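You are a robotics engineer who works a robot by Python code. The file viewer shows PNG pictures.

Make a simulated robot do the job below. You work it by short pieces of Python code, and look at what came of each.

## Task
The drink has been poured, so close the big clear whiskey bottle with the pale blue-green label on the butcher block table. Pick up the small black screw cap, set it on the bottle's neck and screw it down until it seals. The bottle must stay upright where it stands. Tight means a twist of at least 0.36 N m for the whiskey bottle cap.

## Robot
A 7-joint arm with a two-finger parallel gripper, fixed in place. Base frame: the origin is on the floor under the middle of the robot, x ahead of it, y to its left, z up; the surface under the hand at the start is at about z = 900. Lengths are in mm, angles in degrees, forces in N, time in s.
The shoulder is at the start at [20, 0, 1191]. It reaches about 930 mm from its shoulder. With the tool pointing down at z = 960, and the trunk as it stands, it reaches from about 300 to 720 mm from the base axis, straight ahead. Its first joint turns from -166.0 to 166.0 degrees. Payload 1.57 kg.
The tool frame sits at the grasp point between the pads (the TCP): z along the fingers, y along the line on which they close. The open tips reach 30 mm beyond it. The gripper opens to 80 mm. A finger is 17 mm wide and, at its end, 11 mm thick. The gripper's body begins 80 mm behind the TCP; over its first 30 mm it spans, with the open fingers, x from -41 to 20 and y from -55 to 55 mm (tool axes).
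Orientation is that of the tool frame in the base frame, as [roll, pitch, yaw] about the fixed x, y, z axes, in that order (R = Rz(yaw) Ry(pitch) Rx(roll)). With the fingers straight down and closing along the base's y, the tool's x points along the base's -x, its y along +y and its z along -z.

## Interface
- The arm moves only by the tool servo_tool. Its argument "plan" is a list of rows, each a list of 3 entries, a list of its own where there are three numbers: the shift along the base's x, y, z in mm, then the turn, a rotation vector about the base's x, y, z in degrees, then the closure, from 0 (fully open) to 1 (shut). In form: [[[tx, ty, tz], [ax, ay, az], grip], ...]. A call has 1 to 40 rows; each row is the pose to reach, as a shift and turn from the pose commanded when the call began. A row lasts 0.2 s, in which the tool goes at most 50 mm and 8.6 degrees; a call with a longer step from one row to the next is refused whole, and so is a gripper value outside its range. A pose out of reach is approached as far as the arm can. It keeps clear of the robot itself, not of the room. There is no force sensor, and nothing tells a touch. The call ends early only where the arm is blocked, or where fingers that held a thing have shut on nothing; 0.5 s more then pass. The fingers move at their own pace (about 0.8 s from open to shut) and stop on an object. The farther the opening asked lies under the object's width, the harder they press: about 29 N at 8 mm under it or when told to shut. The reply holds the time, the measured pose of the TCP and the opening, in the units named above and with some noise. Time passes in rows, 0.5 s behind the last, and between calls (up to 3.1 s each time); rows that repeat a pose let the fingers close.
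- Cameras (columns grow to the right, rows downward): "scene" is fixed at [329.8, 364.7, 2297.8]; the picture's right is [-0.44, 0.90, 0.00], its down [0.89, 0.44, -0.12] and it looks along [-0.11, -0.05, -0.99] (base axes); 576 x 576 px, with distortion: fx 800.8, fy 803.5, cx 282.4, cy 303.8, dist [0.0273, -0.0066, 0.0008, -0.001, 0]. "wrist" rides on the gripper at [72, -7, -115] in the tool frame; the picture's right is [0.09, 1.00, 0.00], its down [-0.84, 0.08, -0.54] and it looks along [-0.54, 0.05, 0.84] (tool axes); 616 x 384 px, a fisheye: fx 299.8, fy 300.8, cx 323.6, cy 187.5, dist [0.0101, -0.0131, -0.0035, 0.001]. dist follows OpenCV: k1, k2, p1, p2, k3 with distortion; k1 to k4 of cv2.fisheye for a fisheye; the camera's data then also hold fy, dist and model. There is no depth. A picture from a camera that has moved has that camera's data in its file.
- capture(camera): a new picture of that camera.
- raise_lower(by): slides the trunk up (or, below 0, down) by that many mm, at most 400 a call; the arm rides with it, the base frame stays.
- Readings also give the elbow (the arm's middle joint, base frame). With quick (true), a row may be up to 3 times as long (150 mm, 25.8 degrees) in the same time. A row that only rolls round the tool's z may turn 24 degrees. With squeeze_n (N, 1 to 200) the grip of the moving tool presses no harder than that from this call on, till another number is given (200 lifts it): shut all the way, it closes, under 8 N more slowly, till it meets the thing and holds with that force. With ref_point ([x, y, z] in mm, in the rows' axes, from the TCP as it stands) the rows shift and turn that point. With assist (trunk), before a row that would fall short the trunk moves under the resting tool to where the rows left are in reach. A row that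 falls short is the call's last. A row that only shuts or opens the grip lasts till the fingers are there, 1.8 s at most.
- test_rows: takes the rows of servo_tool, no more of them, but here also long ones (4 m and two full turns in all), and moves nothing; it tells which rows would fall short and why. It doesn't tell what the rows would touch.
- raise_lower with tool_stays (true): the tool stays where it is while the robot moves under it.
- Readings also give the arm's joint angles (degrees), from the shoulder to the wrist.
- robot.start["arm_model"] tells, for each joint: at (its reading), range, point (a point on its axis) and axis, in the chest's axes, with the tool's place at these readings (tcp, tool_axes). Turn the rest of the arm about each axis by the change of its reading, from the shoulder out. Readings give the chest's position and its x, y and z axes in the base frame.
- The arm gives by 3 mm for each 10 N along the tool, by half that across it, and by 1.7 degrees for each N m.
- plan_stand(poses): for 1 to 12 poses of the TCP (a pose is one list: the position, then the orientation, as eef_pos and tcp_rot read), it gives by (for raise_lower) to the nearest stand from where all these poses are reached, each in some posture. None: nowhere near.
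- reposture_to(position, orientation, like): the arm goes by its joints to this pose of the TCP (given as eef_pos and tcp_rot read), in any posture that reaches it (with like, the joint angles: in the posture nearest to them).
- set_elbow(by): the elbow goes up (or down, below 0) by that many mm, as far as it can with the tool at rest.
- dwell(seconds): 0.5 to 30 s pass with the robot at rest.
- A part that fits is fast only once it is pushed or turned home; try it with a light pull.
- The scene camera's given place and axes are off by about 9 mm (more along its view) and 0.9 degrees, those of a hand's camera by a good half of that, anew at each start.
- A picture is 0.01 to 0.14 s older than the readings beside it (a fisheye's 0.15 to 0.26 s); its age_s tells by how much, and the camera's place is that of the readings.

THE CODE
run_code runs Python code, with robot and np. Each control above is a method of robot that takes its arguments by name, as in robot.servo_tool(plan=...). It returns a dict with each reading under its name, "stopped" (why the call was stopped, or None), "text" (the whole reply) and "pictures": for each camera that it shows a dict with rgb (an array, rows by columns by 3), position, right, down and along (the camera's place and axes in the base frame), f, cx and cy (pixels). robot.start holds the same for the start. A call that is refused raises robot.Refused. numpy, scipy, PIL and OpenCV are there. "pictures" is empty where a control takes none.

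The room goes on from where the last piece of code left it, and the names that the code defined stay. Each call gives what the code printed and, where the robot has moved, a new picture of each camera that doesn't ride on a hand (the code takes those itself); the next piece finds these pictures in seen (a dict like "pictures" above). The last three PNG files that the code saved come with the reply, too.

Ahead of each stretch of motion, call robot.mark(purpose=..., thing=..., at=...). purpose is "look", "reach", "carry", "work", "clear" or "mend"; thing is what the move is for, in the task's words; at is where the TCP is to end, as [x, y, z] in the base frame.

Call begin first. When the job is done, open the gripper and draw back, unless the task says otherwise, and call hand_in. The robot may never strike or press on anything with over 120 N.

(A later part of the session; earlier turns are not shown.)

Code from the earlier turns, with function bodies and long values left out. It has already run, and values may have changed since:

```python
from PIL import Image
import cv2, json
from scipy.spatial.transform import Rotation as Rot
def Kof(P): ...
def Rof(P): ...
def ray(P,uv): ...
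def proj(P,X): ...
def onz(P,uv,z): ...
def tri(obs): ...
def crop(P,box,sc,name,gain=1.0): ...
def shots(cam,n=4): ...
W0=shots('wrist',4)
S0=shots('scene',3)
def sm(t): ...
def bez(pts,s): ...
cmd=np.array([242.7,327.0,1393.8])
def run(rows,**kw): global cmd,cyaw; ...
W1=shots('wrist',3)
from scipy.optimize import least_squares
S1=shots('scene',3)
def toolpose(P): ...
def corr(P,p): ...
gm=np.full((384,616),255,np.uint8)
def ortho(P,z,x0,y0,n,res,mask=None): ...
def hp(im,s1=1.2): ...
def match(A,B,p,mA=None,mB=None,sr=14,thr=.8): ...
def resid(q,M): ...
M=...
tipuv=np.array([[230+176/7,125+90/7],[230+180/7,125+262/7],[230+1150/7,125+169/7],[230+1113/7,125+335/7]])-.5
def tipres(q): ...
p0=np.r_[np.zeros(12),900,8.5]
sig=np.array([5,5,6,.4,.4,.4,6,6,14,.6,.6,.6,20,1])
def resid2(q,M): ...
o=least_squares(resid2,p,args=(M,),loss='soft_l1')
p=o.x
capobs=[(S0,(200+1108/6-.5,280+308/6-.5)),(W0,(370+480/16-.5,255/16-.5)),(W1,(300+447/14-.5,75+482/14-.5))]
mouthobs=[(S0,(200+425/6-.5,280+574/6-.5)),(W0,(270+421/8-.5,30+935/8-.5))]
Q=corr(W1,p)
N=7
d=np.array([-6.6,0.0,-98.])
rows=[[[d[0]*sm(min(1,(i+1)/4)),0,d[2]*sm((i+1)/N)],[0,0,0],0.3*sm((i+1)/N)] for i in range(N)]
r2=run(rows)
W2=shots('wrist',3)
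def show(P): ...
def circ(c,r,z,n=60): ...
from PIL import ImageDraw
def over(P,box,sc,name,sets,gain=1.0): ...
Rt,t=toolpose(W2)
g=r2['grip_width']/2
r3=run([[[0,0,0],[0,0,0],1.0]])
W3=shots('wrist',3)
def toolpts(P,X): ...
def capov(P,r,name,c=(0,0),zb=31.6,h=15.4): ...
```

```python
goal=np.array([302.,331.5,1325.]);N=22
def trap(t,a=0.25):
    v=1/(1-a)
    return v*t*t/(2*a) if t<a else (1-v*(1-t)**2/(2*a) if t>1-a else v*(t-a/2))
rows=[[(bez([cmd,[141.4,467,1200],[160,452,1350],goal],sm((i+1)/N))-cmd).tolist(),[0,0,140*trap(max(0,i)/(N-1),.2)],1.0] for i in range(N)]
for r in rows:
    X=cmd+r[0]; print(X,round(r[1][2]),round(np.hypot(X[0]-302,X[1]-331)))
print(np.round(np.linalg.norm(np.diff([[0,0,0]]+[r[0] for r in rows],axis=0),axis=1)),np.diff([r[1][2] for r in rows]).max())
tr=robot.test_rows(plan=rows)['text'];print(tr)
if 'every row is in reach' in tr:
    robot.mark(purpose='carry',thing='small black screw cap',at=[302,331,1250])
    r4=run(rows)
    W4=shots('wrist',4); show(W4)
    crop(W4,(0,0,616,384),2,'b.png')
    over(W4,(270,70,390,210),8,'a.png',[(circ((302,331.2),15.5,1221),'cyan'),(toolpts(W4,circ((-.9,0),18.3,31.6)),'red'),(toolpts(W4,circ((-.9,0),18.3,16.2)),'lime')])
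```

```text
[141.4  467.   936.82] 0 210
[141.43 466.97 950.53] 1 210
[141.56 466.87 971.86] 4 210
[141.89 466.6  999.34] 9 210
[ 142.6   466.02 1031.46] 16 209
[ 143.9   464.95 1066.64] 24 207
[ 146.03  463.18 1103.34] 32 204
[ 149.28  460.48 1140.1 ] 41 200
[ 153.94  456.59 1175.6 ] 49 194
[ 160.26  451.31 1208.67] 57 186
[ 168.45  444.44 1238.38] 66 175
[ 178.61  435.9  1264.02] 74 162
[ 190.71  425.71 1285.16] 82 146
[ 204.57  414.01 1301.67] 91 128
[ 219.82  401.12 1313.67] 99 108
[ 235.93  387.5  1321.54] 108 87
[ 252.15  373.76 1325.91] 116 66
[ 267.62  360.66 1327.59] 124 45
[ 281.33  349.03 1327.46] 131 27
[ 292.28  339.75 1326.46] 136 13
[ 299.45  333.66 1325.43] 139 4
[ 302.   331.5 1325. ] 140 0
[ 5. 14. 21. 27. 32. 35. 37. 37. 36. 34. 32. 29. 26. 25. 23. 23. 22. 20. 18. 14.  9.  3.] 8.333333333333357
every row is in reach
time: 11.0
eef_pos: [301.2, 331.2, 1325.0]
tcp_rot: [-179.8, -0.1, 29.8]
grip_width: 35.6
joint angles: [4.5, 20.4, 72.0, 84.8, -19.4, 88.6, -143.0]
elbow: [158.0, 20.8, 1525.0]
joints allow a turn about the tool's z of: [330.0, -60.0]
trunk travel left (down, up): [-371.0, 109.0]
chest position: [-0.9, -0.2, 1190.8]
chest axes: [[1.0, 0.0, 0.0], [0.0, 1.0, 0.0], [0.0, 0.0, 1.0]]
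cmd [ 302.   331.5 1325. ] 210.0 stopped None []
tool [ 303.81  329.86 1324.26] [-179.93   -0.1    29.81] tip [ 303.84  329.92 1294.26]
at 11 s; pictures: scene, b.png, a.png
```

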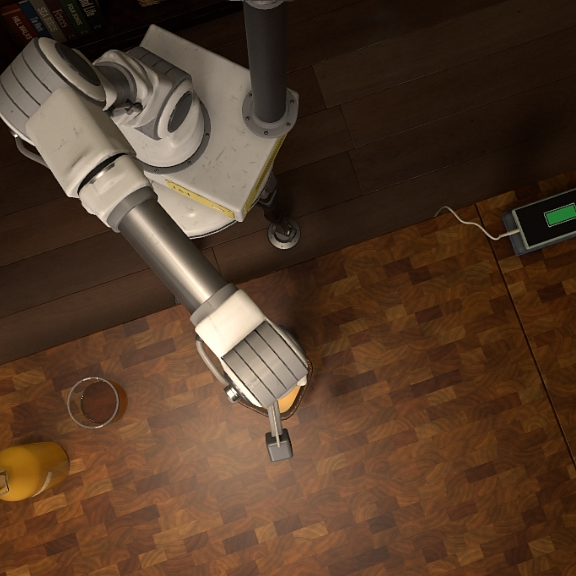

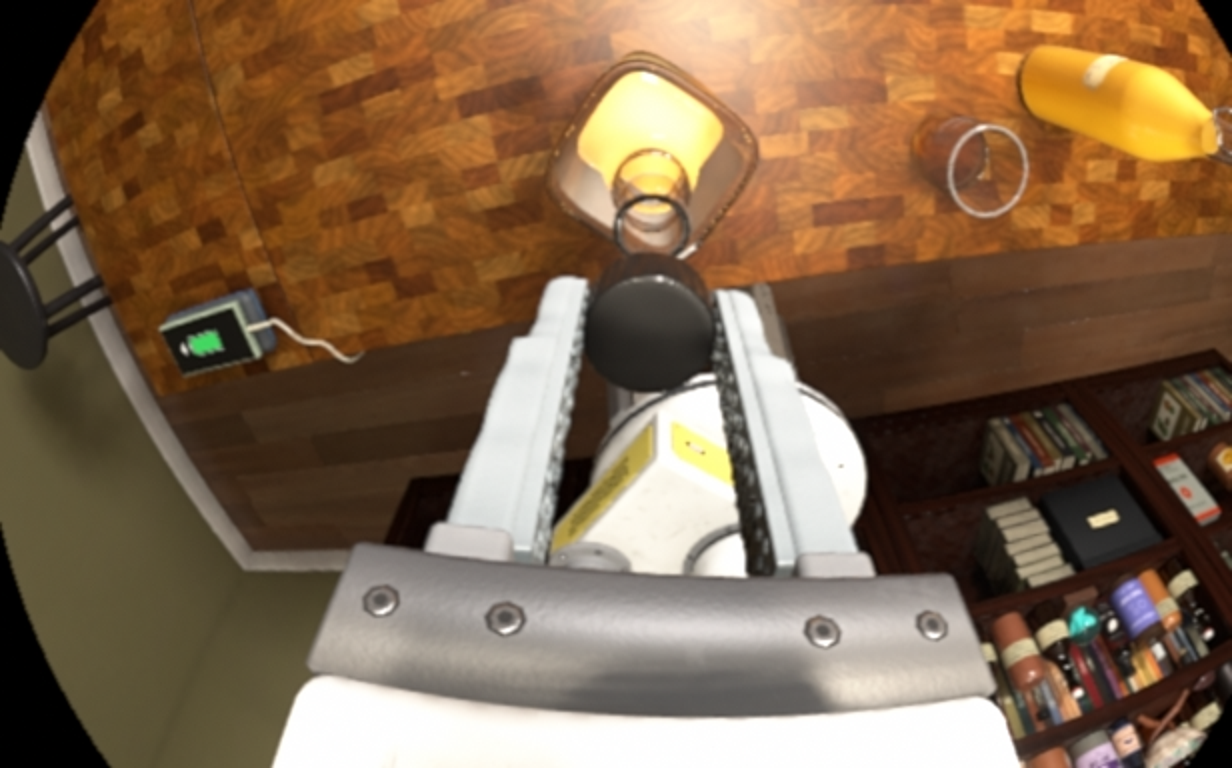

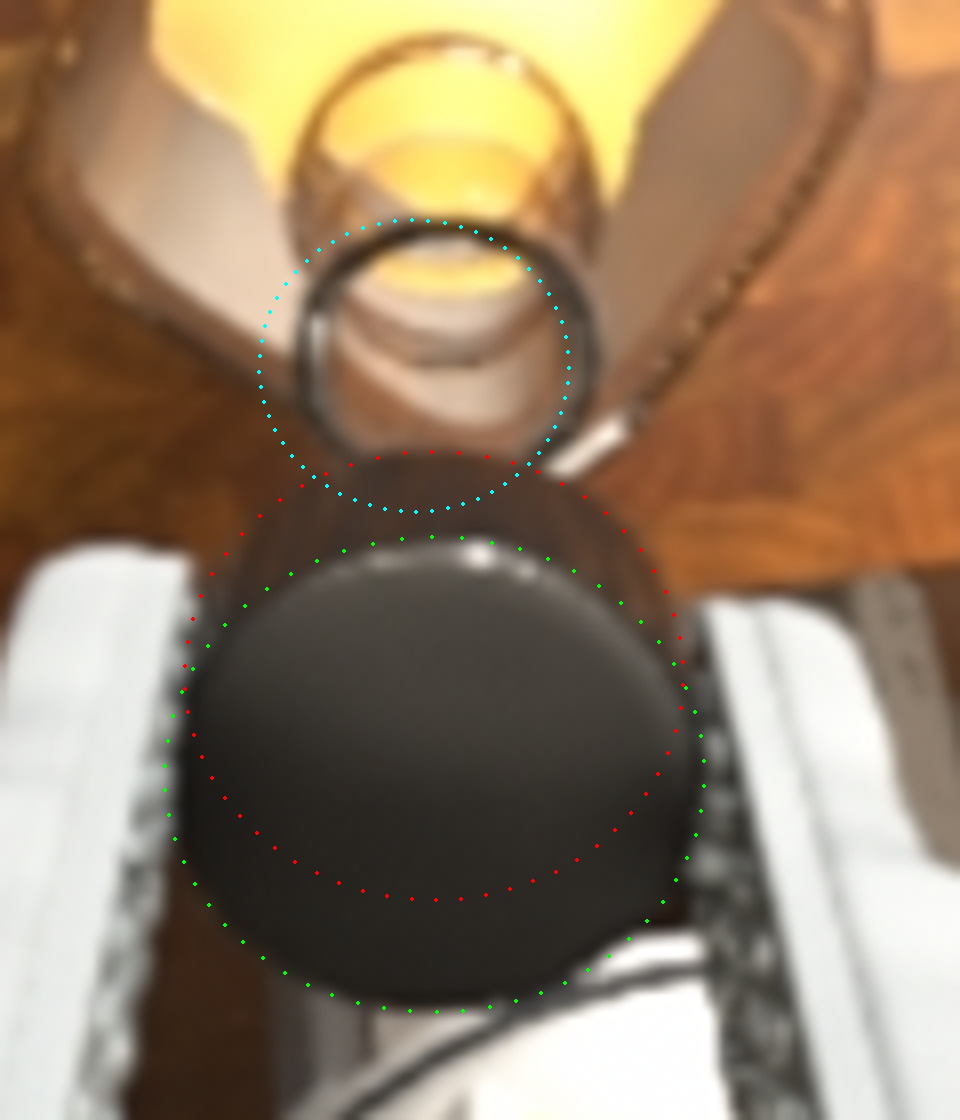

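```python
gm2=gm.copy(); cv2.fillPoly(gm2,[np.array([[245,120],[400,120],[460,290],[190,290]])],0)
gm4=gm2.copy(); cv2.fillPoly(gm4,[np.array([[268,20],[385,20],[385,140],[268,140]])],0)
from scipy.ndimage import map_coordinates
def ringpts(P,c,z,angs,r0=12.5,r1=18.5,thr=6):
    # outer edge of the dark rim
    g=P['rgb'].mean(2); out=[]; rr=np.linspace(r0,r1,61)
    for a in np.radians(angs):
        uv=proj(corr(P,p),np.c_[c[0]+rr*np.cos(a),c[1]+rr*np.sin(a),np.full(len(rr),z)])
        v=map_coordinates(g,[uv[:,1],uv[:,0]],order=3); d=np.gradient(v,rr); k=d.argmax()
        if 0<k<len(rr)-1 and d[k]>thr: out.append(uv[k])
    return np.array(out)
c4=onz(corr(W4,p),[270+448/8-.5,70+365/8-.5],1221);print(c4)
e4=ringpts(W4,c4,1221,np.arange(30-115,30+116,5)); e0=ringpts(W0,(302,331.2),1221,np.arange(0,360,8))
views={'W0':W0,'W1':W1,'W2':W2,'W4':W4,'S0':S0,'S1':S1}
MM=[('W0','W1',M[0][2]),('W0','S1',M[1][2]),('W1','S0',M[2][2]),('W1','W2',match(W1,W2,p,gm,gm2,6)),('W0','W2',match(W0,W2,p,gm,gm2,6)),('W0','W4',match(W0,W4,p,gm,gm4,12)),('W4','S1',match(W4,S1,p,gm4,None,12)),('W1','W4',match(W1,W4,p,gm,gm4,12))]
print([len(m[2]) for m in MM])
edges={'W0':e0,'W4':e4}
def cams(x):
    C={};i=18
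    for k,P in views.items():
        Q=corr(P,x[:14])
        if k[0]=='W':
            _,t=toolpose(P); dR=Rot.from_rotvec(np.radians(x[i+3:i+6])).as_matrix()
            Q['position']=t+x[i:i+3]+dR@(Q['position']-t); Q['right'],Q['down'],Q['along']=(dR@Rof(Q)).T; i+=6
        C[k]=Q
    return C
def res3(x):
    C=cams(x); nw=(len(x)-18)//6
    r=[(x[:14]-p0)/sig,tipres(x[:14])/.5,x[18:]/np.tile([1,1,1,.12,.12,.12],nw)]
    for a,b,m in MM: r.append((onz(C[a],m[:,:2],x[12])-onz(C[b],m[:,2:],x[12]))[:,:2].ravel()/.6)
    for k,e in edges.items(): r.append((np.linalg.norm(onz(C[k],e,x[16])[:,:2]-x[14:16],axis=1)-x[17])/.4)
    r.append((proj(C['S1'],x[14:17])-[250+448/22-.5,355+460/22-.5])/.4)
    return np.concatenate(r)
x=np.r_[p,302,331,1221,15,np.zeros(24)]
o=least_squares(res3,x,loss='soft_l1');x=o.x
print(x[:14],x[14:18]);print(x[18:].reshape(-1,6));print(np.median(abs(o.fun)))
C=cams(x)
for k,e in edges.items(): print(k,np.linalg.norm(onz(C[k],e,x[16])[:,:2]-x[14:16],axis=1)-x[17])
def truetool(k):
    i=18+6*[v for v in views if v[0]=='W'].index(k); Rt,t=toolpose(views[k]); return Rot.from_rotvec(np.radians(x[i+3:i+6])).as_matrix()@Rt,t+x[i:i+3]
# cap's bottom centre: in the camera's frame it is as it was on the table
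uvb=proj(corr(W3,p),toolpts(W3,[[-.9,0,31.6]]))
Xb=onz(C['W2'],uvb,x[12]); capcam=(Xb-C['W2']['position'])@Rof(C['W2'])
Rt,t=truetool('W2');print('cap in tool',(Xb-t)@Rt)
capnow=C['W4']['position']+Rof(C['W4'])@capcam;print('cap bottom',capnow,'to mouth',x[14:17]-capnow)
print('cap axis',Rof(C['W4'])@Rof(C['W2']).T@[0,0,1]*57.3)
for k in ['W0','W1','W2','W4']: print(k,truetool(k)[1])
```

```text
[ 304.3   328.67 1221.  ]
[75, 346, 146, 73, 9, 99, 169, 84]
[  4.21  -0.18  -9.91   0.33   0.02   0.07  -8.04  -5.64 -14.22  -0.22   0.     0.1  898.32   7.93] [ 302.95  330.27 1219.24   15.43]
[[-0.32 -0.7  -0.18  0.04 -0.06  0.08]
 [ 1.16 -0.09 -0.27 -0.02 -0.08 -0.02]
 [ 0.21 -0.1   0.69 -0.03  0.04 -0.01]
 [-0.62  1.86 -0.08  0.04 -0.02 -0.01]]
0.19400242798084832
W0 [-0.18 -0.13  0.22  0.68  0.22  0.07  0.01 -0.86 -0.52 -0.09  0.33  0.24  0.25  0.25  0.25  0.24  1.02  2.2  -0.03 -0.36 -0.6  -0.54  2.12  2.27
  2.62 -0.63 -0.48 -0.33  0.23 -0.02  0.55 -0.19 -0.32 -0.34 -0.55 -0.66 -0.06 -2.76 -2.64  0.68 -0.39 -0.36 -0.12 -0.07 -0.03]
W4 [ 0.5   1.31  1.91  0.1   0.1  -0.01  0.18  0.17  0.05  0.04  0.12  0.1   0.18  0.26  0.24  0.31  0.39  0.36 -0.06 -0.09 -0.02 -0.04 -0.17 -0.29
 -0.32 -0.24 -0.06  0.11 -0.11 -0.32 -0.34 -0.15  0.03  0.02 -0.08  0.01  0.21  0.1  -0.1   0.01 -0.09 -0.18 -0.27 -0.16 -0.14 -0.01]
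cap in tool [-2.05  0.19 33.57]
cap bottom [ 301.55  330.63 1290.61] to mouth [  1.4   -0.36 -71.37]
cap axis [-0.19 -0.18 57.3 ]
W0 [ 242.18  326.4  1392.82]
W1 [ 148.91  464.83 1030.37]
W2 [142.11 464.26 931.89]
W4 [ 303.19  331.72 1324.18]
at 11 s; pictures: none, as the robot has not moved
```

```python
N=5; d=np.array([0.9,-0.3,-48.])
rows=[[(d*sm((i+1)/N)).tolist(),[0,0,20*sm((i+1)/N)],1.0] for i in range(N)]
robot.mark(purpose='carry',thing='small black screw cap',at=[303,331,1245])
r5=run(rows)
W5=shots('wrist',4); show(W5)
views['W5']=W5
MM+= [('W4','W5',match(W4,W5,p,gm4,gm4,8)),('W0','W5',match(W0,W5,p,gm,gm4,12)),('W5','S1',match(W5,S1,p,gm4,None,12))]
x=np.r_[x,np.zeros(6)]
o=least_squares(res3,x,loss='soft_l1');x=o.x;C=cams(x)
print(x[:14],x[14:18]);print(x[18:].reshape(-1,6))
def over2(Q,box,sc,name,sets,gain=1.0):
    im=crop(Q,box,sc,name,gain); D=ImageDraw.Draw(im)
    for X,col in sets:
        for u,v in np.atleast_2d(proj(Q,X)):
            a,b=(u+.5-box[0])*sc,(v+.5-box[1])*sc; D.ellipse([a-1.5,b-1.5,a+1.5,b+1.5],fill=col)
    im.save(name)
capnow=C['W5']['position']+Rof(C['W5'])@capcam;print('cap bottom',capnow,'to mouth',x[14:17]-capnow, truetool('W5')[1])
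over2(C['W5'],(270,70,390,210),8,'a.png',[(circ(x[14:16],x[17],x[16]),'cyan'),(circ(capnow,18.5,capnow[2]),'red')])
```

```text
time: 12.5
eef_pos: [303.6, 330.5, 1276.5]
tcp_rot: [179.8, 0.0, 49.9]
grip_width: 35.6
joint angles: [7.8, 25.1, 77.4, 92.2, -24.7, 82.7, -158.1]
elbow: [180.8, 13.6, 1514.3]
joints allow a turn about the tool's z of: [350.0, -40.0]
trunk travel left (down, up): [-371.0, 109.0]
chest position: [-1.0, -0.2, 1190.9]
chest axes: [[1.0, 0.0, 0.0001], [0.0, 1.0, 0.0], [-0.0001, 0.0, 1.0]]
cmd [ 302.9  331.2 1277. ] 230.0 stopped None []
tool [ 304.33  329.9  1276.09] [179.94  -0.01  49.84] tip [ 304.35  329.89 1246.09]
[  4.22  -0.13 -10.06   0.35  -0.     0.09  -8.86  -5.08 -15.26  -0.23  -0.04   0.12 898.86   7.93] [ 302.72  330.03 1219.39   15.4 ]
[[-0.39 -0.83 -0.49  0.04 -0.1   0.09]
 [ 1.24 -0.27 -0.19 -0.   -0.08 -0.01]
 [ 0.31 -0.28  0.9  -0.01  0.03 -0.01]
 [-0.99  1.52 -0.35  0.02 -0.02 -0.  ]
 [ 0.13  0.5   0.37  0.09 -0.03 -0.05]]
cap bottom [ 303.36  328.81 1243.  ] to mouth [ -0.64   1.22 -23.61] [ 304.46  330.4  1276.46]
at 13 s; pictures: scene, a.png
```

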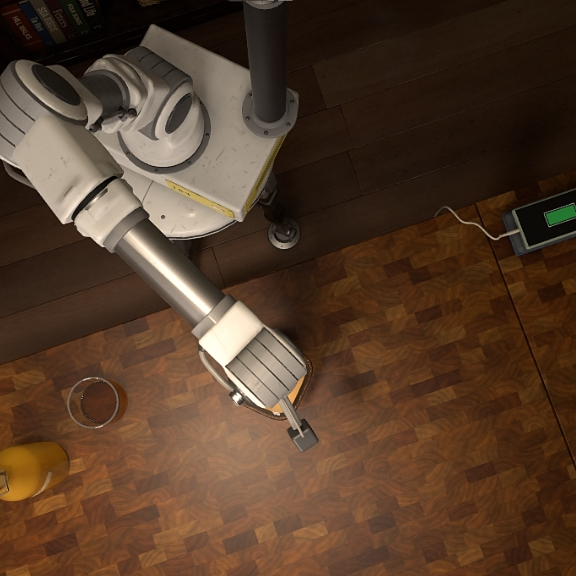

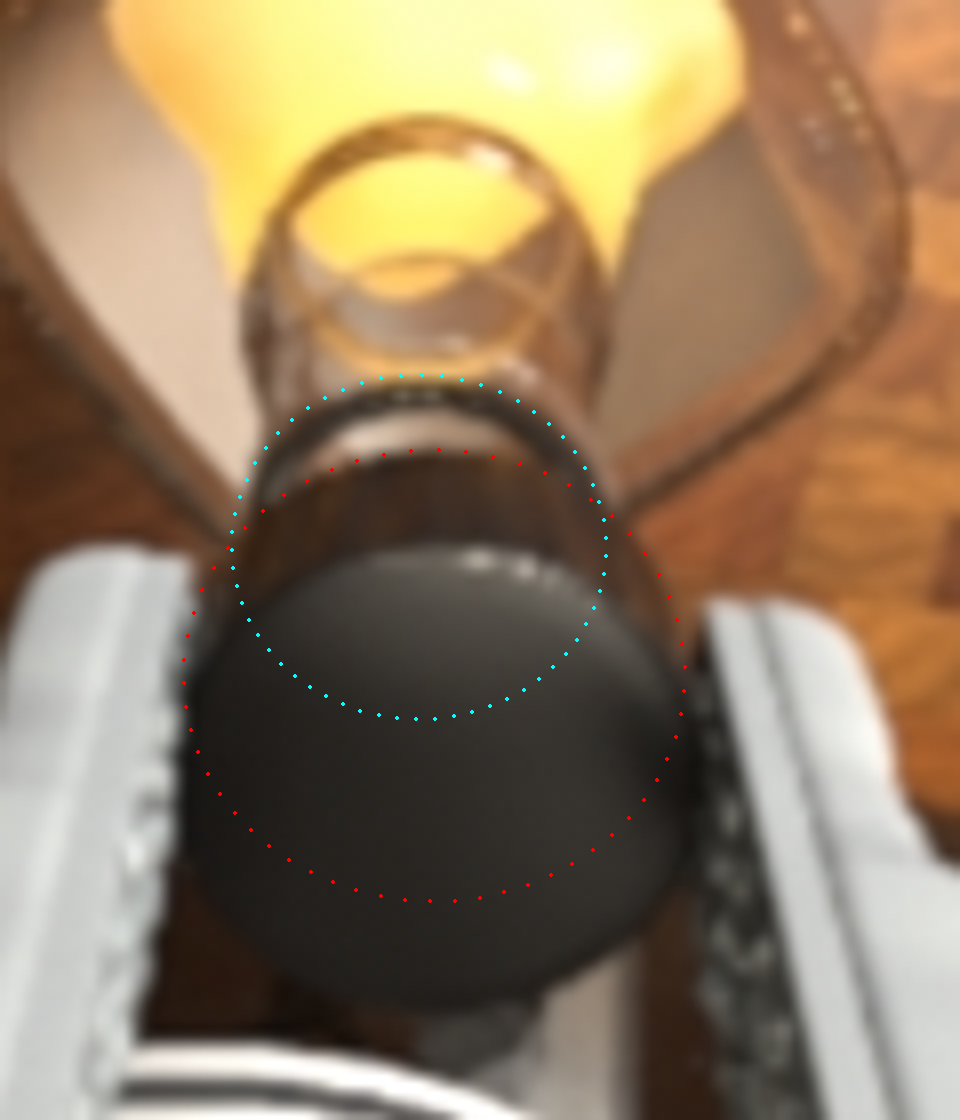

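```python
rows=[[[-0.5,0.2,-5],[0,0,0],1.0],[[-0.9,0.4,-13],[0,0,0],1.0],[[-0.9,0.4,-20],[0,0,0],1.0],[[-0.9,0.4,-25],[0,0,0],1.0],[[-0.9,0.4,-29],[0,0,0],1.0],[[-0.9,0.4,-32.5],[0,0,0],1.0],[[-0.9,0.4,-35],[0,0,0],1.0]]
robot.mark(purpose='carry',thing='small black screw cap',at=[302,331.6,1242])
r6=run(rows)
W6=shots('wrist',4); show(W6)
def locate(P):
    # pose of a new wrist picture against the table's grain
    ms=[(k,match(P,views[k],p,gm4,mk,12)) for k,mk in [('W0',gm),('W5',gm4),('S1',None)]]
    ms=[(k,m) for k,m in ms if len(m)]
    uv=np.vstack([m[:,:2] for k,m in ms]); X=np.vstack([np.atleast_2d(onz(C[k],m[:,2:],x[12])) for k,m in ms])
    def mk(y):
        Q=corr(P,x[:14]); _,t=toolpose(P); dR=Rot.from_rotvec(np.radians(y[3:6])).as_matrix()
        Q['position']=t+y[:3]+dR@(Q['position']-t); Q['right'],Q['down'],Q['along']=(dR@Rof(Q)).T; return Q
    o=least_squares(lambda y:np.r_[y/[1,1,1,.15,.15,.3],(onz(mk(y),uv,x[12])-X)[:,:2].ravel()/.6],np.zeros(6),loss='soft_l1')
    Q=mk(o.x); cb=Q['position']+Rof(Q)@capcam
    print('n',len(uv),'corr',o.x,'cap bottom',cb,'to mouth',x[14:17]-cb)
    return Q,cb
Q6,cb=locate(W6)
over2(Q6,(270,70,390,210),8,'a.png',[(circ(x[14:16],x[17],x[16]),'cyan'),(circ(cb,18.5,cb[2]),'red')])
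```

```text
time: 14.3
eef_pos: [300.9, 331.1, 1242.1]
tcp_rot: [179.9, 0.1, 50.1]
grip_width: 35.6
joint angles: [7.2, 26.4, 76.1, 96.9, -26.3, 77.8, -156.7]
elbow: [190.0, 10.9, 1508.9]
joints allow a turn about the tool's z of: [350.0, -50.0]
trunk travel left (down, up): [-371.0, 109.0]
chest position: [-0.6, -0.2, 1190.9]
chest axes: [[1.0, 0.0, -0.0003], [0.0, 1.0, 0.0], [0.0003, 0.0, 1.0]]
cmd [ 302.   331.6 1242. ] 230.0 stopped None []
tool [ 302.89  330.71 1240.82] [179.92   0.    50.18] tip [ 302.92  330.68 1210.82]
n 470 corr [-0.    0.25  2.53  0.06 -0.1  -0.01] cap bottom [ 301.84  329.33 1209.88] to mouth [0.88 0.7  9.51]
at 14 s; pictures: scene, a.png
```

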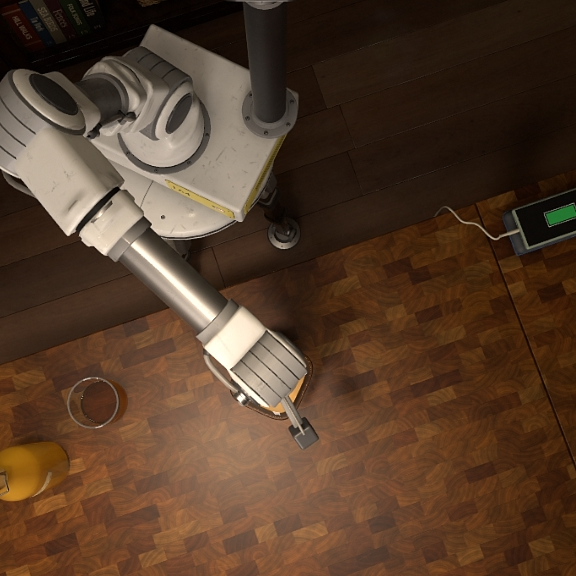

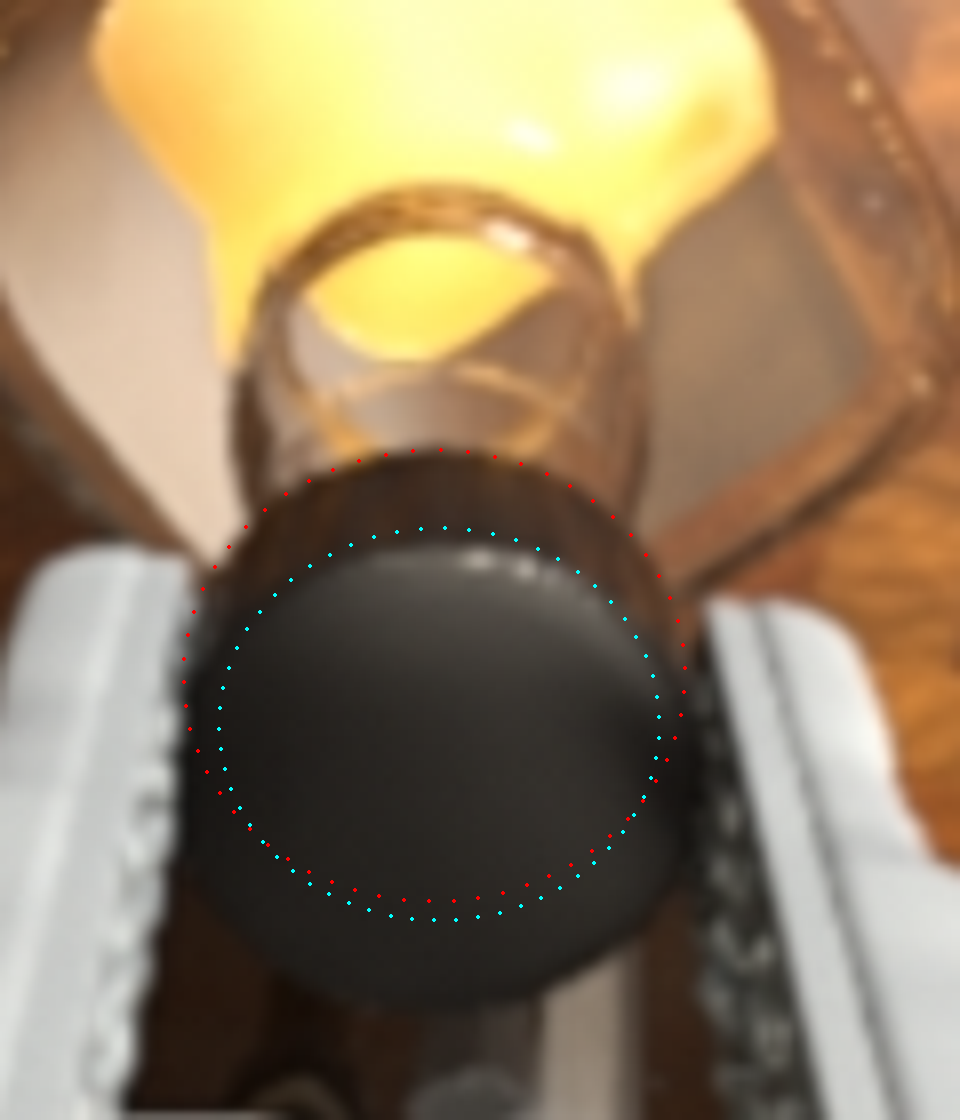

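```python
S6=shots('scene',3)
steps=[4,8.4,14]+[18]*10+[16,11.6,6]
ang=np.cumsum(steps);print(ang[-1])
rows=[[[0,0,-min(2.4,1.2*(i+1))],[0,0,-float(a)],1.0] for i,a in enumerate(ang)]
print(robot.test_rows(plan=rows)['text'])
robot.mark(purpose='work',thing='small black screw cap',at=[302,331.6,1239.6])
r7=run(rows)
W7=shots('wrist',3); show(W7); S7=shots('scene',3)
Q7,cb=locate(W7)
def botview(Qs,Ss,name='a.png',z=1125):
    top=[np.clip(ortho(Q,z,x[14]-100,x[15]-100,500,.4)[0],0,255).astype(np.uint8)[::-1] for Q in Qs]
    bot=[np.array(Image.fromarray(np.clip(s['rgb'],0,255).astype(np.uint8)).crop((210,318,335,443)).resize((500,500),Image.BICUBIC)) for s in Ss]
    Image.fromarray(np.vstack([np.hstack(top),np.hstack(bot)])).save(name)
botview([C['W0'],Q6,Q7],[S1,S6,S7])
crop(W7,(0,0,616,384),2,'b.png')
```

```text
240.0
every row is in reach
time: 17.8
eef_pos: [301.8, 332.4, 1239.6]
tcp_rot: [-179.9, 0.2, 170.0]
grip_width: 35.6
joint angles: [-24.6, 12.3, 29.7, 97.3, -6.7, 72.1, 65.7]
elbow: [108.6, 58.2, 1538.2]
joints allow a turn about the tool's z of: [110.0, -290.0]
trunk travel left (down, up): [-371.0, 109.0]
chest position: [-0.8, -0.3, 1190.9]
chest axes: [[1.0, 0.0, -0.0001], [0.0, 1.0, 0.0002], [0.0001, -0.0002, 1.0]]
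cmd [ 302.   331.6 1239.6] -10.0 stopped None []
tool [ 302.71  332.43 1238.18] [-179.89    0.31  170.13] tip [ 302.86  332.34 1208.18]
n 292 corr [-1.33 -1.16  0.48  0.02  0.01  1.61] cap bottom [ 303.53  331.08 1205.21] to mouth [-0.82 -1.05 14.18]
at 18 s; pictures: scene, a.png, b.png
```

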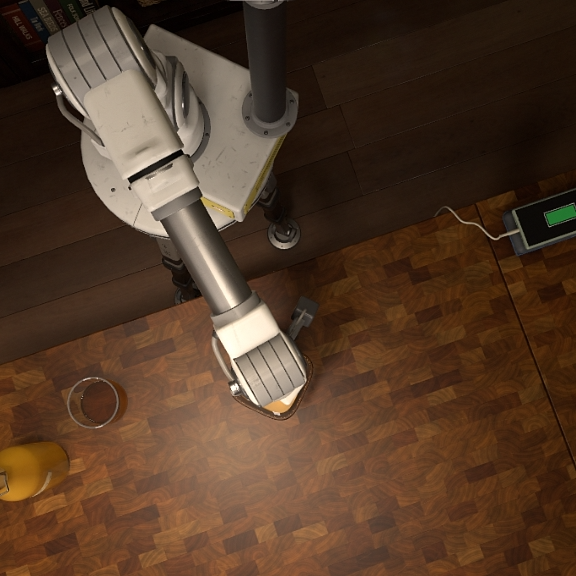

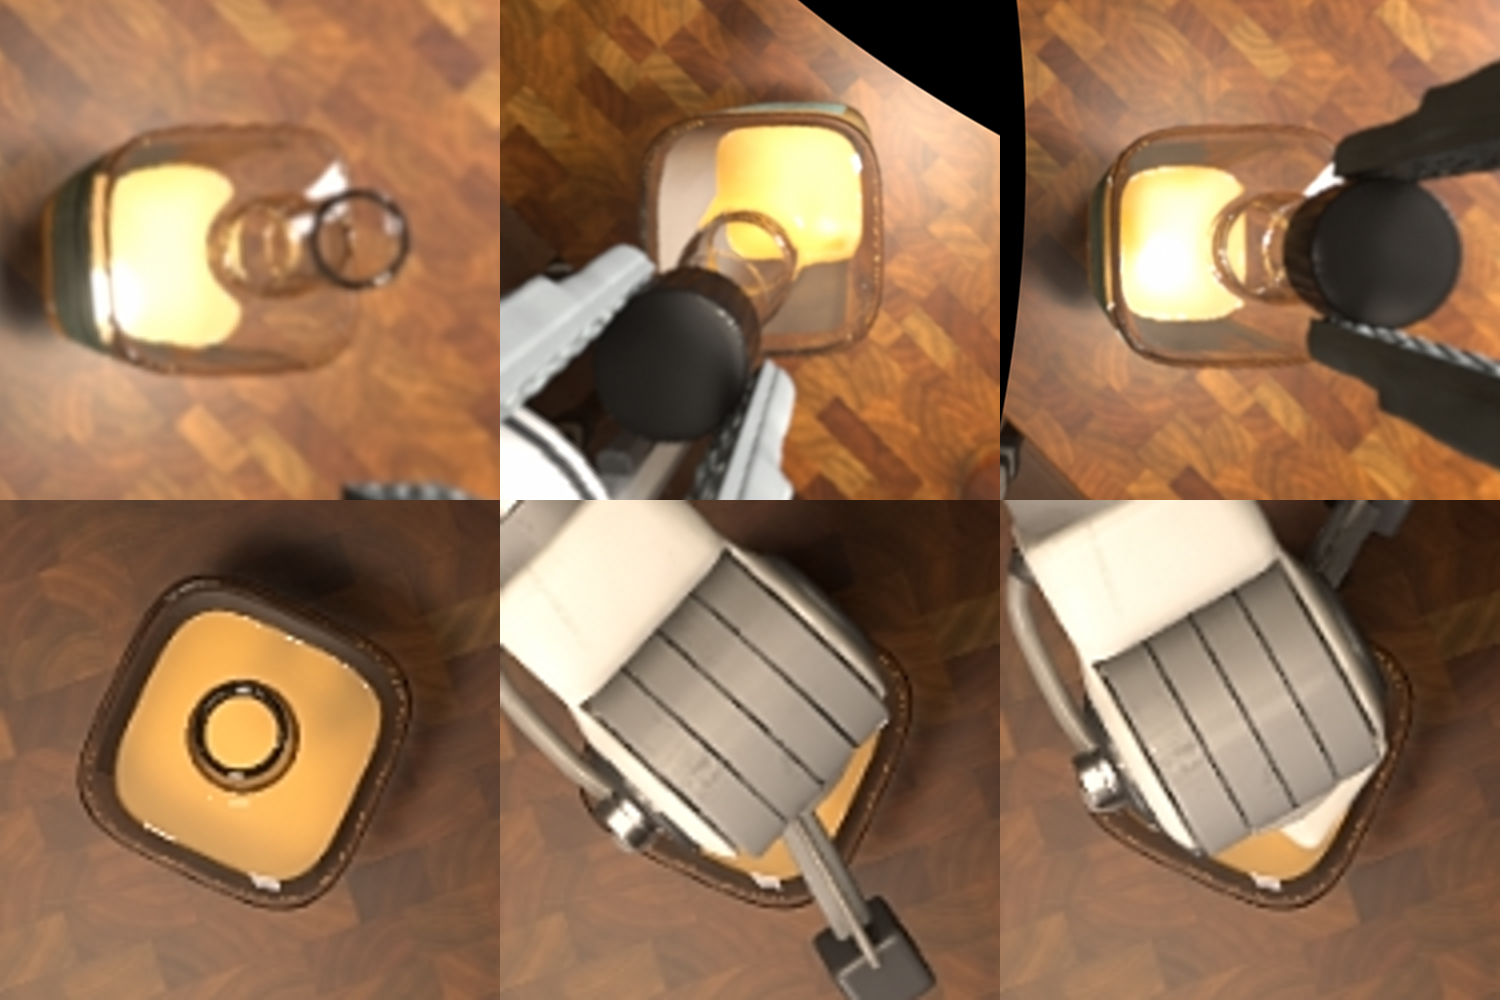

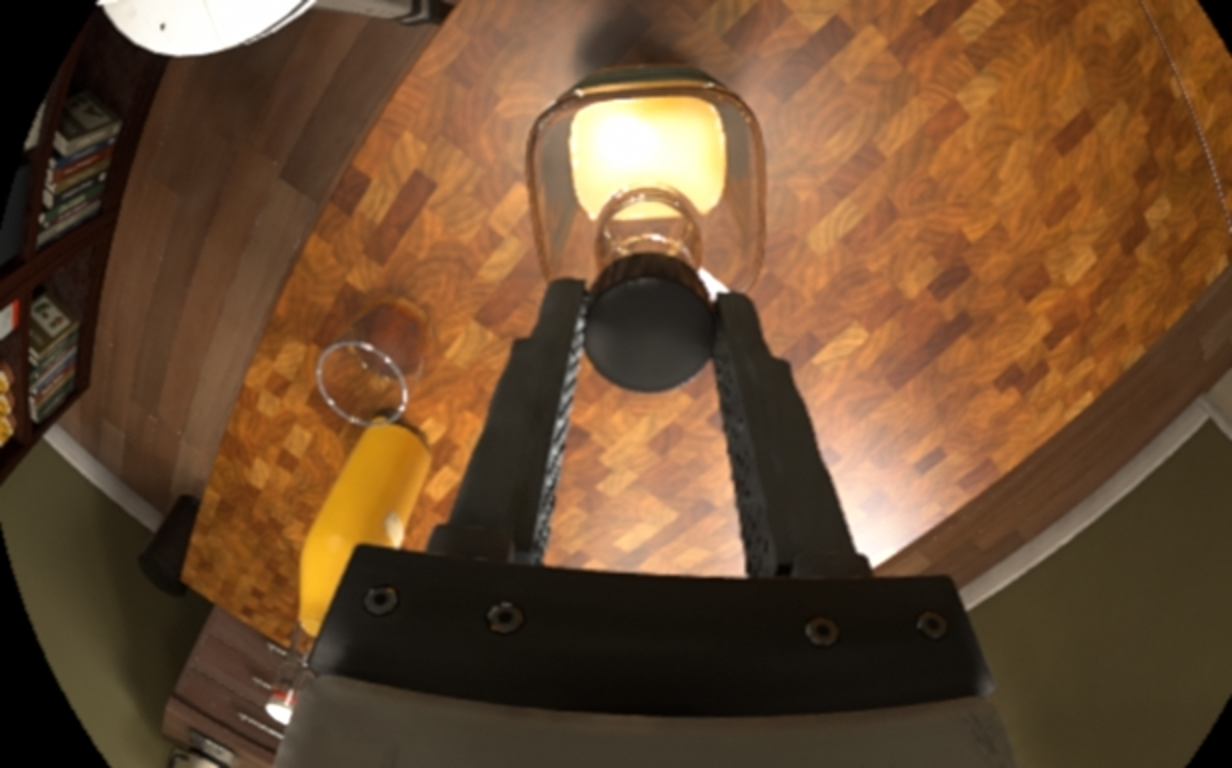

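```python
def side(Ps,box,sc,name,gamma=1.0):
    ims=[np.array(Image.fromarray(np.clip(255*(P['rgb']/255)**gamma,0,255).astype(np.uint8)).crop(box).resize(((box[2]-box[0])*sc,(box[3]-box[1])*sc),Image.BICUBIC)) for P in Ps]
    Image.fromarray(np.hstack(ims)).save(name)
side([W5,W6,W7],(284,85,368,205),6,'a.png',.55)
def dif(A,B):
    a=A['rgb'][318:443,210:335].mean(2); b=B['rgb'][318:443,210:335].mean(2); b=b*np.median(a/b)
    return cv2.resize(np.clip(128+(b-a)*4,0,255).astype(np.uint8),(625,625),interpolation=cv2.INTER_CUBIC)
Image.fromarray(np.hstack([dif(S1,S6),dif(S1,S7)])).save('b.png')
for i in range(2):
    Wx=shots('wrist',1); show(Wx); locate(Wx)
```

```text
tool [ 302.71  332.43 1238.18] [-179.89    0.31  170.13] tip [ 302.86  332.34 1208.18]
n 294 corr [-1.35 -1.13  0.48  0.01  0.    1.61] cap bottom [ 303.52  331.11 1205.22] to mouth [-0.8  -1.07 14.18]
tool [ 302.71  332.43 1238.18] [-179.89    0.31  170.13] tip [ 302.86  332.34 1208.18]
n 293 corr [-1.35 -1.09  0.51  0.01  0.    1.61] cap bottom [ 303.52  331.15 1205.24] to mouth [-0.8  -1.11 14.16]
at 18 s; pictures: a.png, b.png
```

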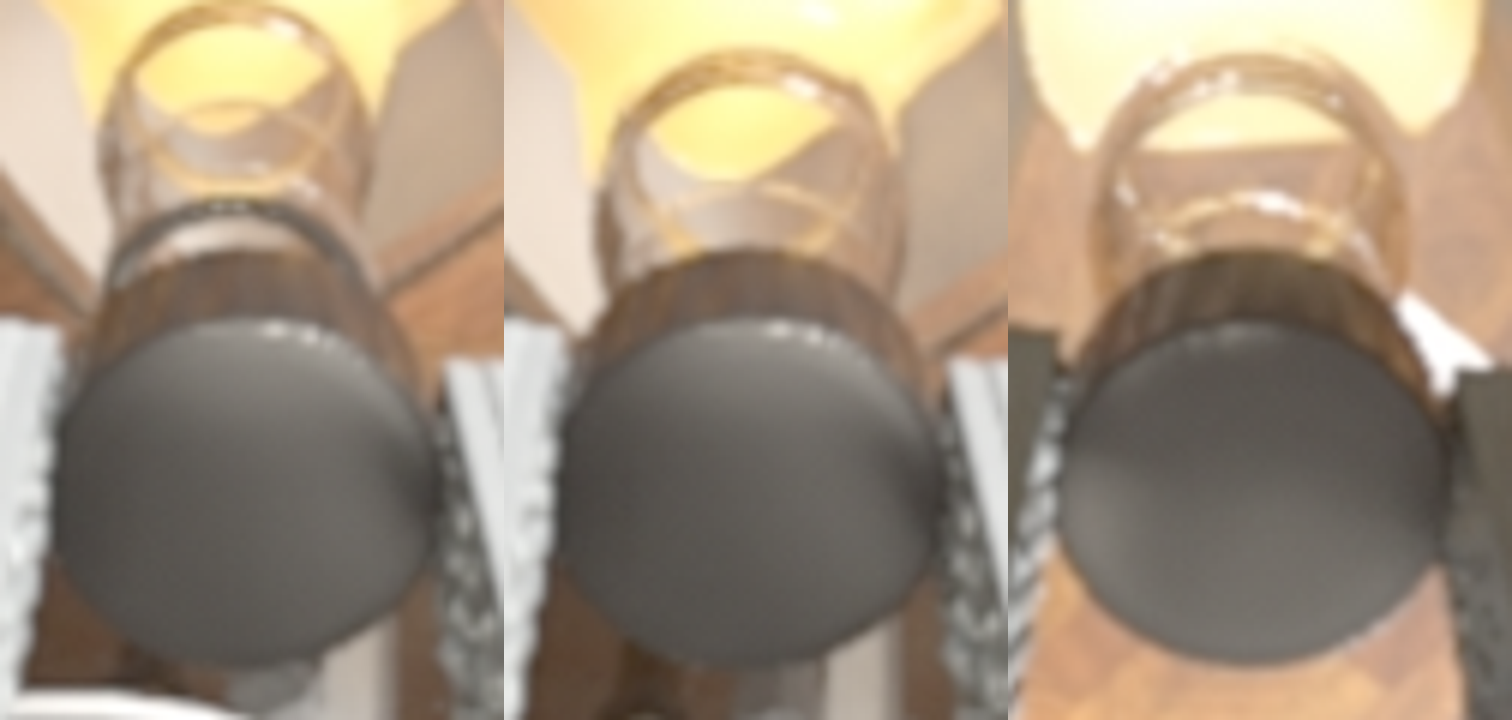

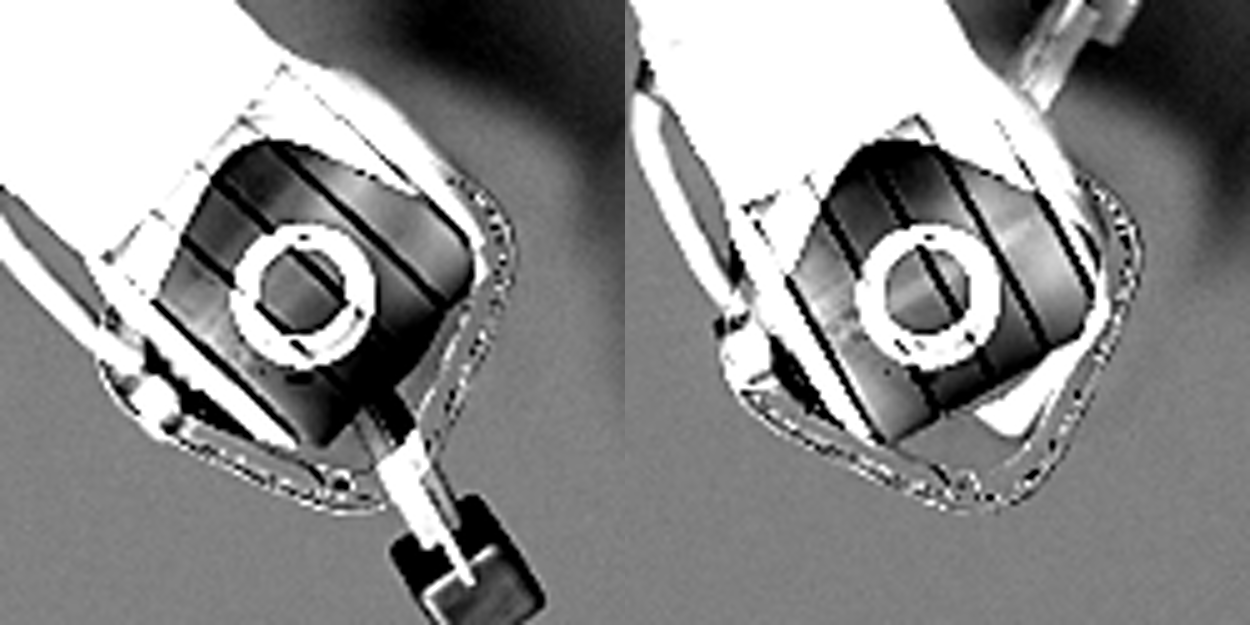

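```python
robot.mark(purpose='work',thing='small black screw cap',at=[302,331.6,1242.4])
r8=run([[[0,0,1.4],[0,0,0],1.0],[[0,0,2.8],[0,0,0],1.0]])
W8=shots('wrist',3); show(W8); S8=shots('scene',3)
Q8,cb=locate(W8)
side([W6,W7,W8],(284,85,368,205),6,'a.png',.55)
Image.fromarray(np.hstack([dif(S1,S8),dif(S7,S8)])).save('b.png')
```

```text
time: 18.4
eef_pos: [301.9, 332.2, 1239.6]
tcp_rot: [-179.9, 0.1, 170.1]
grip_width: 35.6
joint angles: [-24.5, 12.2, 29.7, 97.3, -6.6, 72.2, 65.5]
elbow: [108.6, 58.2, 1538.2]
joints allow a turn about the tool's z of: [110.0, -280.0]
trunk travel left (down, up): [-371.0, 109.0]
chest position: [-0.7, -0.1, 1190.8]
chest axes: [[1.0, 0.0, -0.0003], [0.0, 1.0, -0.0001], [0.0003, 0.0001, 1.0]]
cmd [ 302.   331.6 1242.4] -10.0 stopped None []
tool [ 302.83  332.25 1238.16] [-179.88    0.22  170.22] tip [ 302.93  332.17 1208.16]
n 425 corr [-1.37 -0.93  0.49 -0.04 -0.03 -0.03] cap bottom [ 303.57  331.04 1205.2 ] to mouth [-0.85 -1.   14.19]
at 18 s; pictures: scene, a.png, b.png
```

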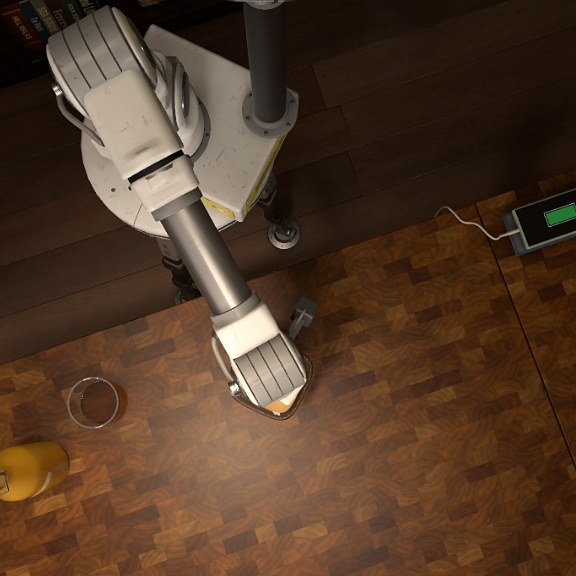

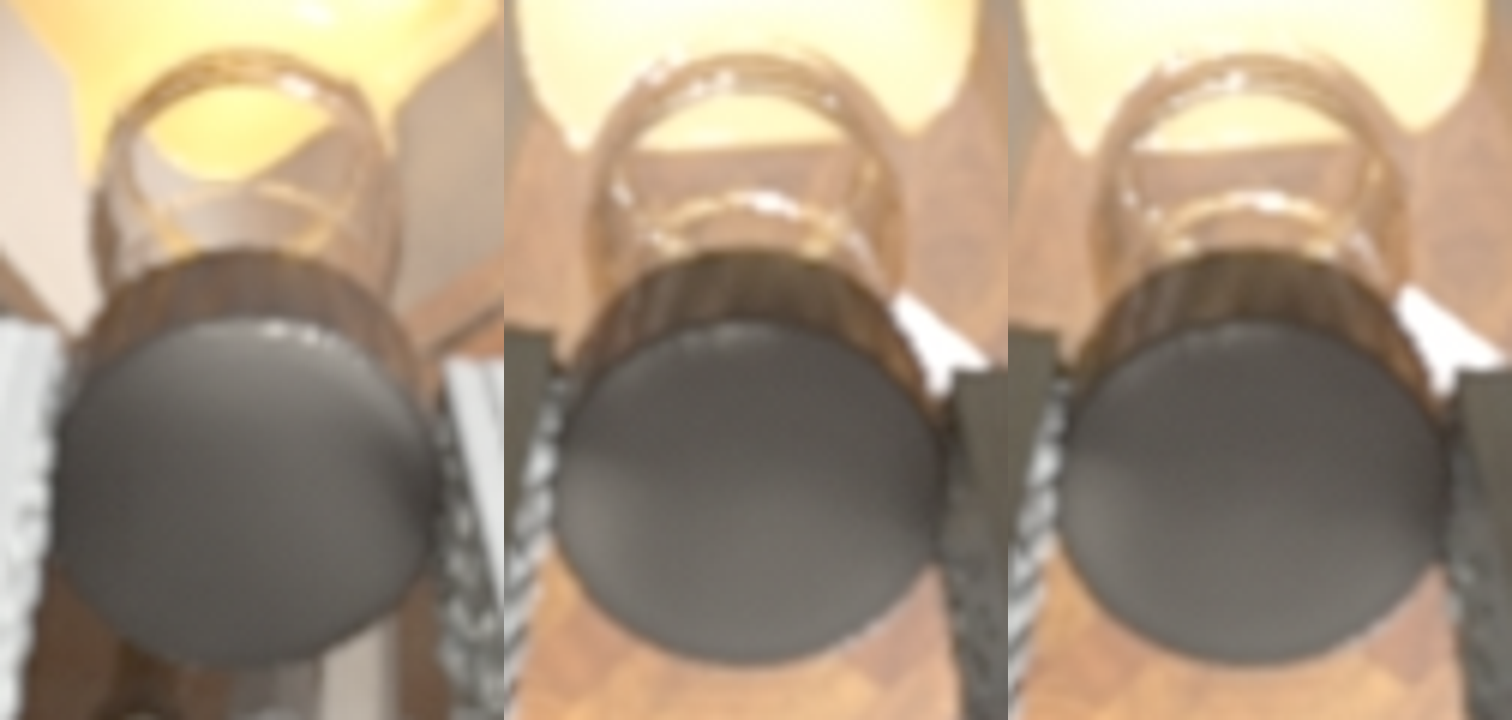

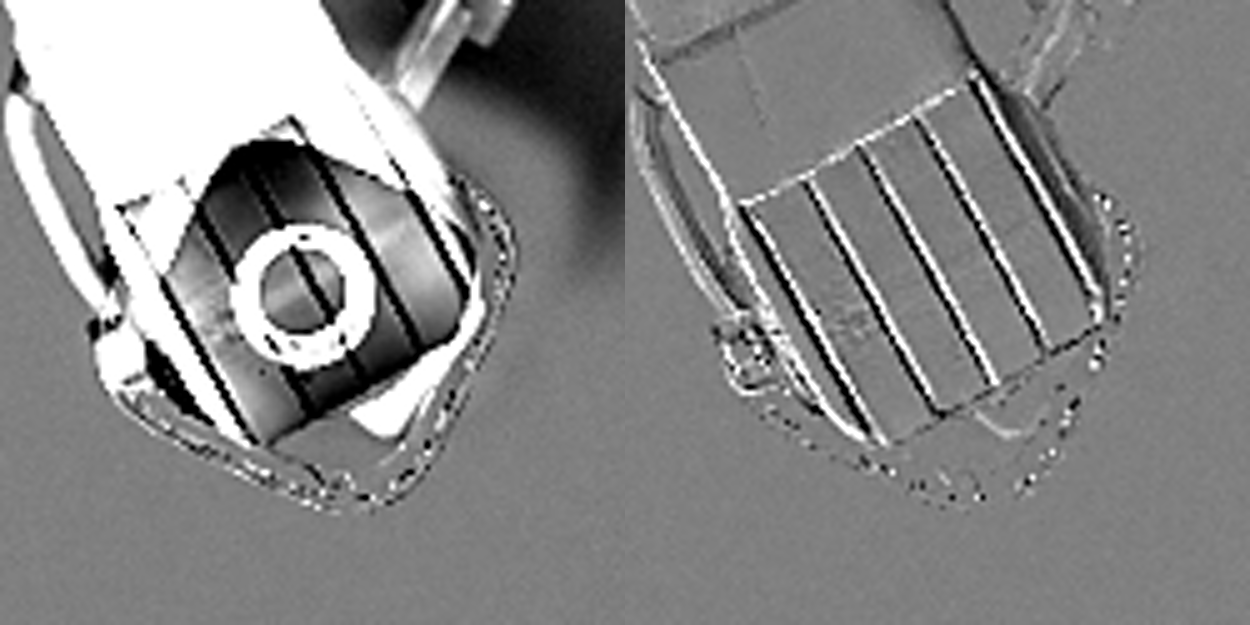

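```python
steps=[3,7,8.4,8.4,8.4,6.3,3.5]
ang=np.cumsum(steps);print(ang[-1])
rows=[[[0,0,-min(6,2.5*(i+1))],[0,0,-float(a)],1.0] for i,a in enumerate(ang)]
robot.mark(purpose='work',thing='small black screw cap',at=[302,331.6,1238.5])
r9=run(rows)
W9=shots('wrist',3); show(W9); S9=shots('scene',3)
Q9,cb=locate(W9)
botview([Q8,Q9],[S8,S9])
Image.fromarray(np.hstack([dif(S1,S9),dif(S8,S9)])).save('b.png')
```

```text
44.99999999999999
time: 20.2
eef_pos: [302.2, 332.3, 1239.3]
tcp_rot: [-179.8, 0.3, 125.6]
grip_width: 35.6
joint angles: [-29.3, 11.9, 23.9, 97.2, -5.2, 72.1, 108.8]
elbow: [106.2, 63.5, 1533.2]
joints allow a turn about the tool's z of: [60.0, -330.0]
trunk travel left (down, up): [-371.0, 109.0]
chest position: [-1.1, -0.4, 1191.0]
chest axes: [[1.0, 0.0, 0.0002], [0.0, 1.0, 0.0003], [-0.0002, -0.0003, 1.0]]
cmd [ 302.   331.6 1236.4] -54.99999999999999 stopped None []
tool [ 301.95  332.23 1238.12] [-179.9    0.1  125.7] tip [ 301.94  332.16 1208.12]
n 145 corr [ 0.15 -0.29  0.25 -0.02 -0.19  1.58] cap bottom [ 303.55  330.38 1204.92] to mouth [-0.83 -0.34 14.48]
at 20 s; pictures: scene, a.png, b.png
```

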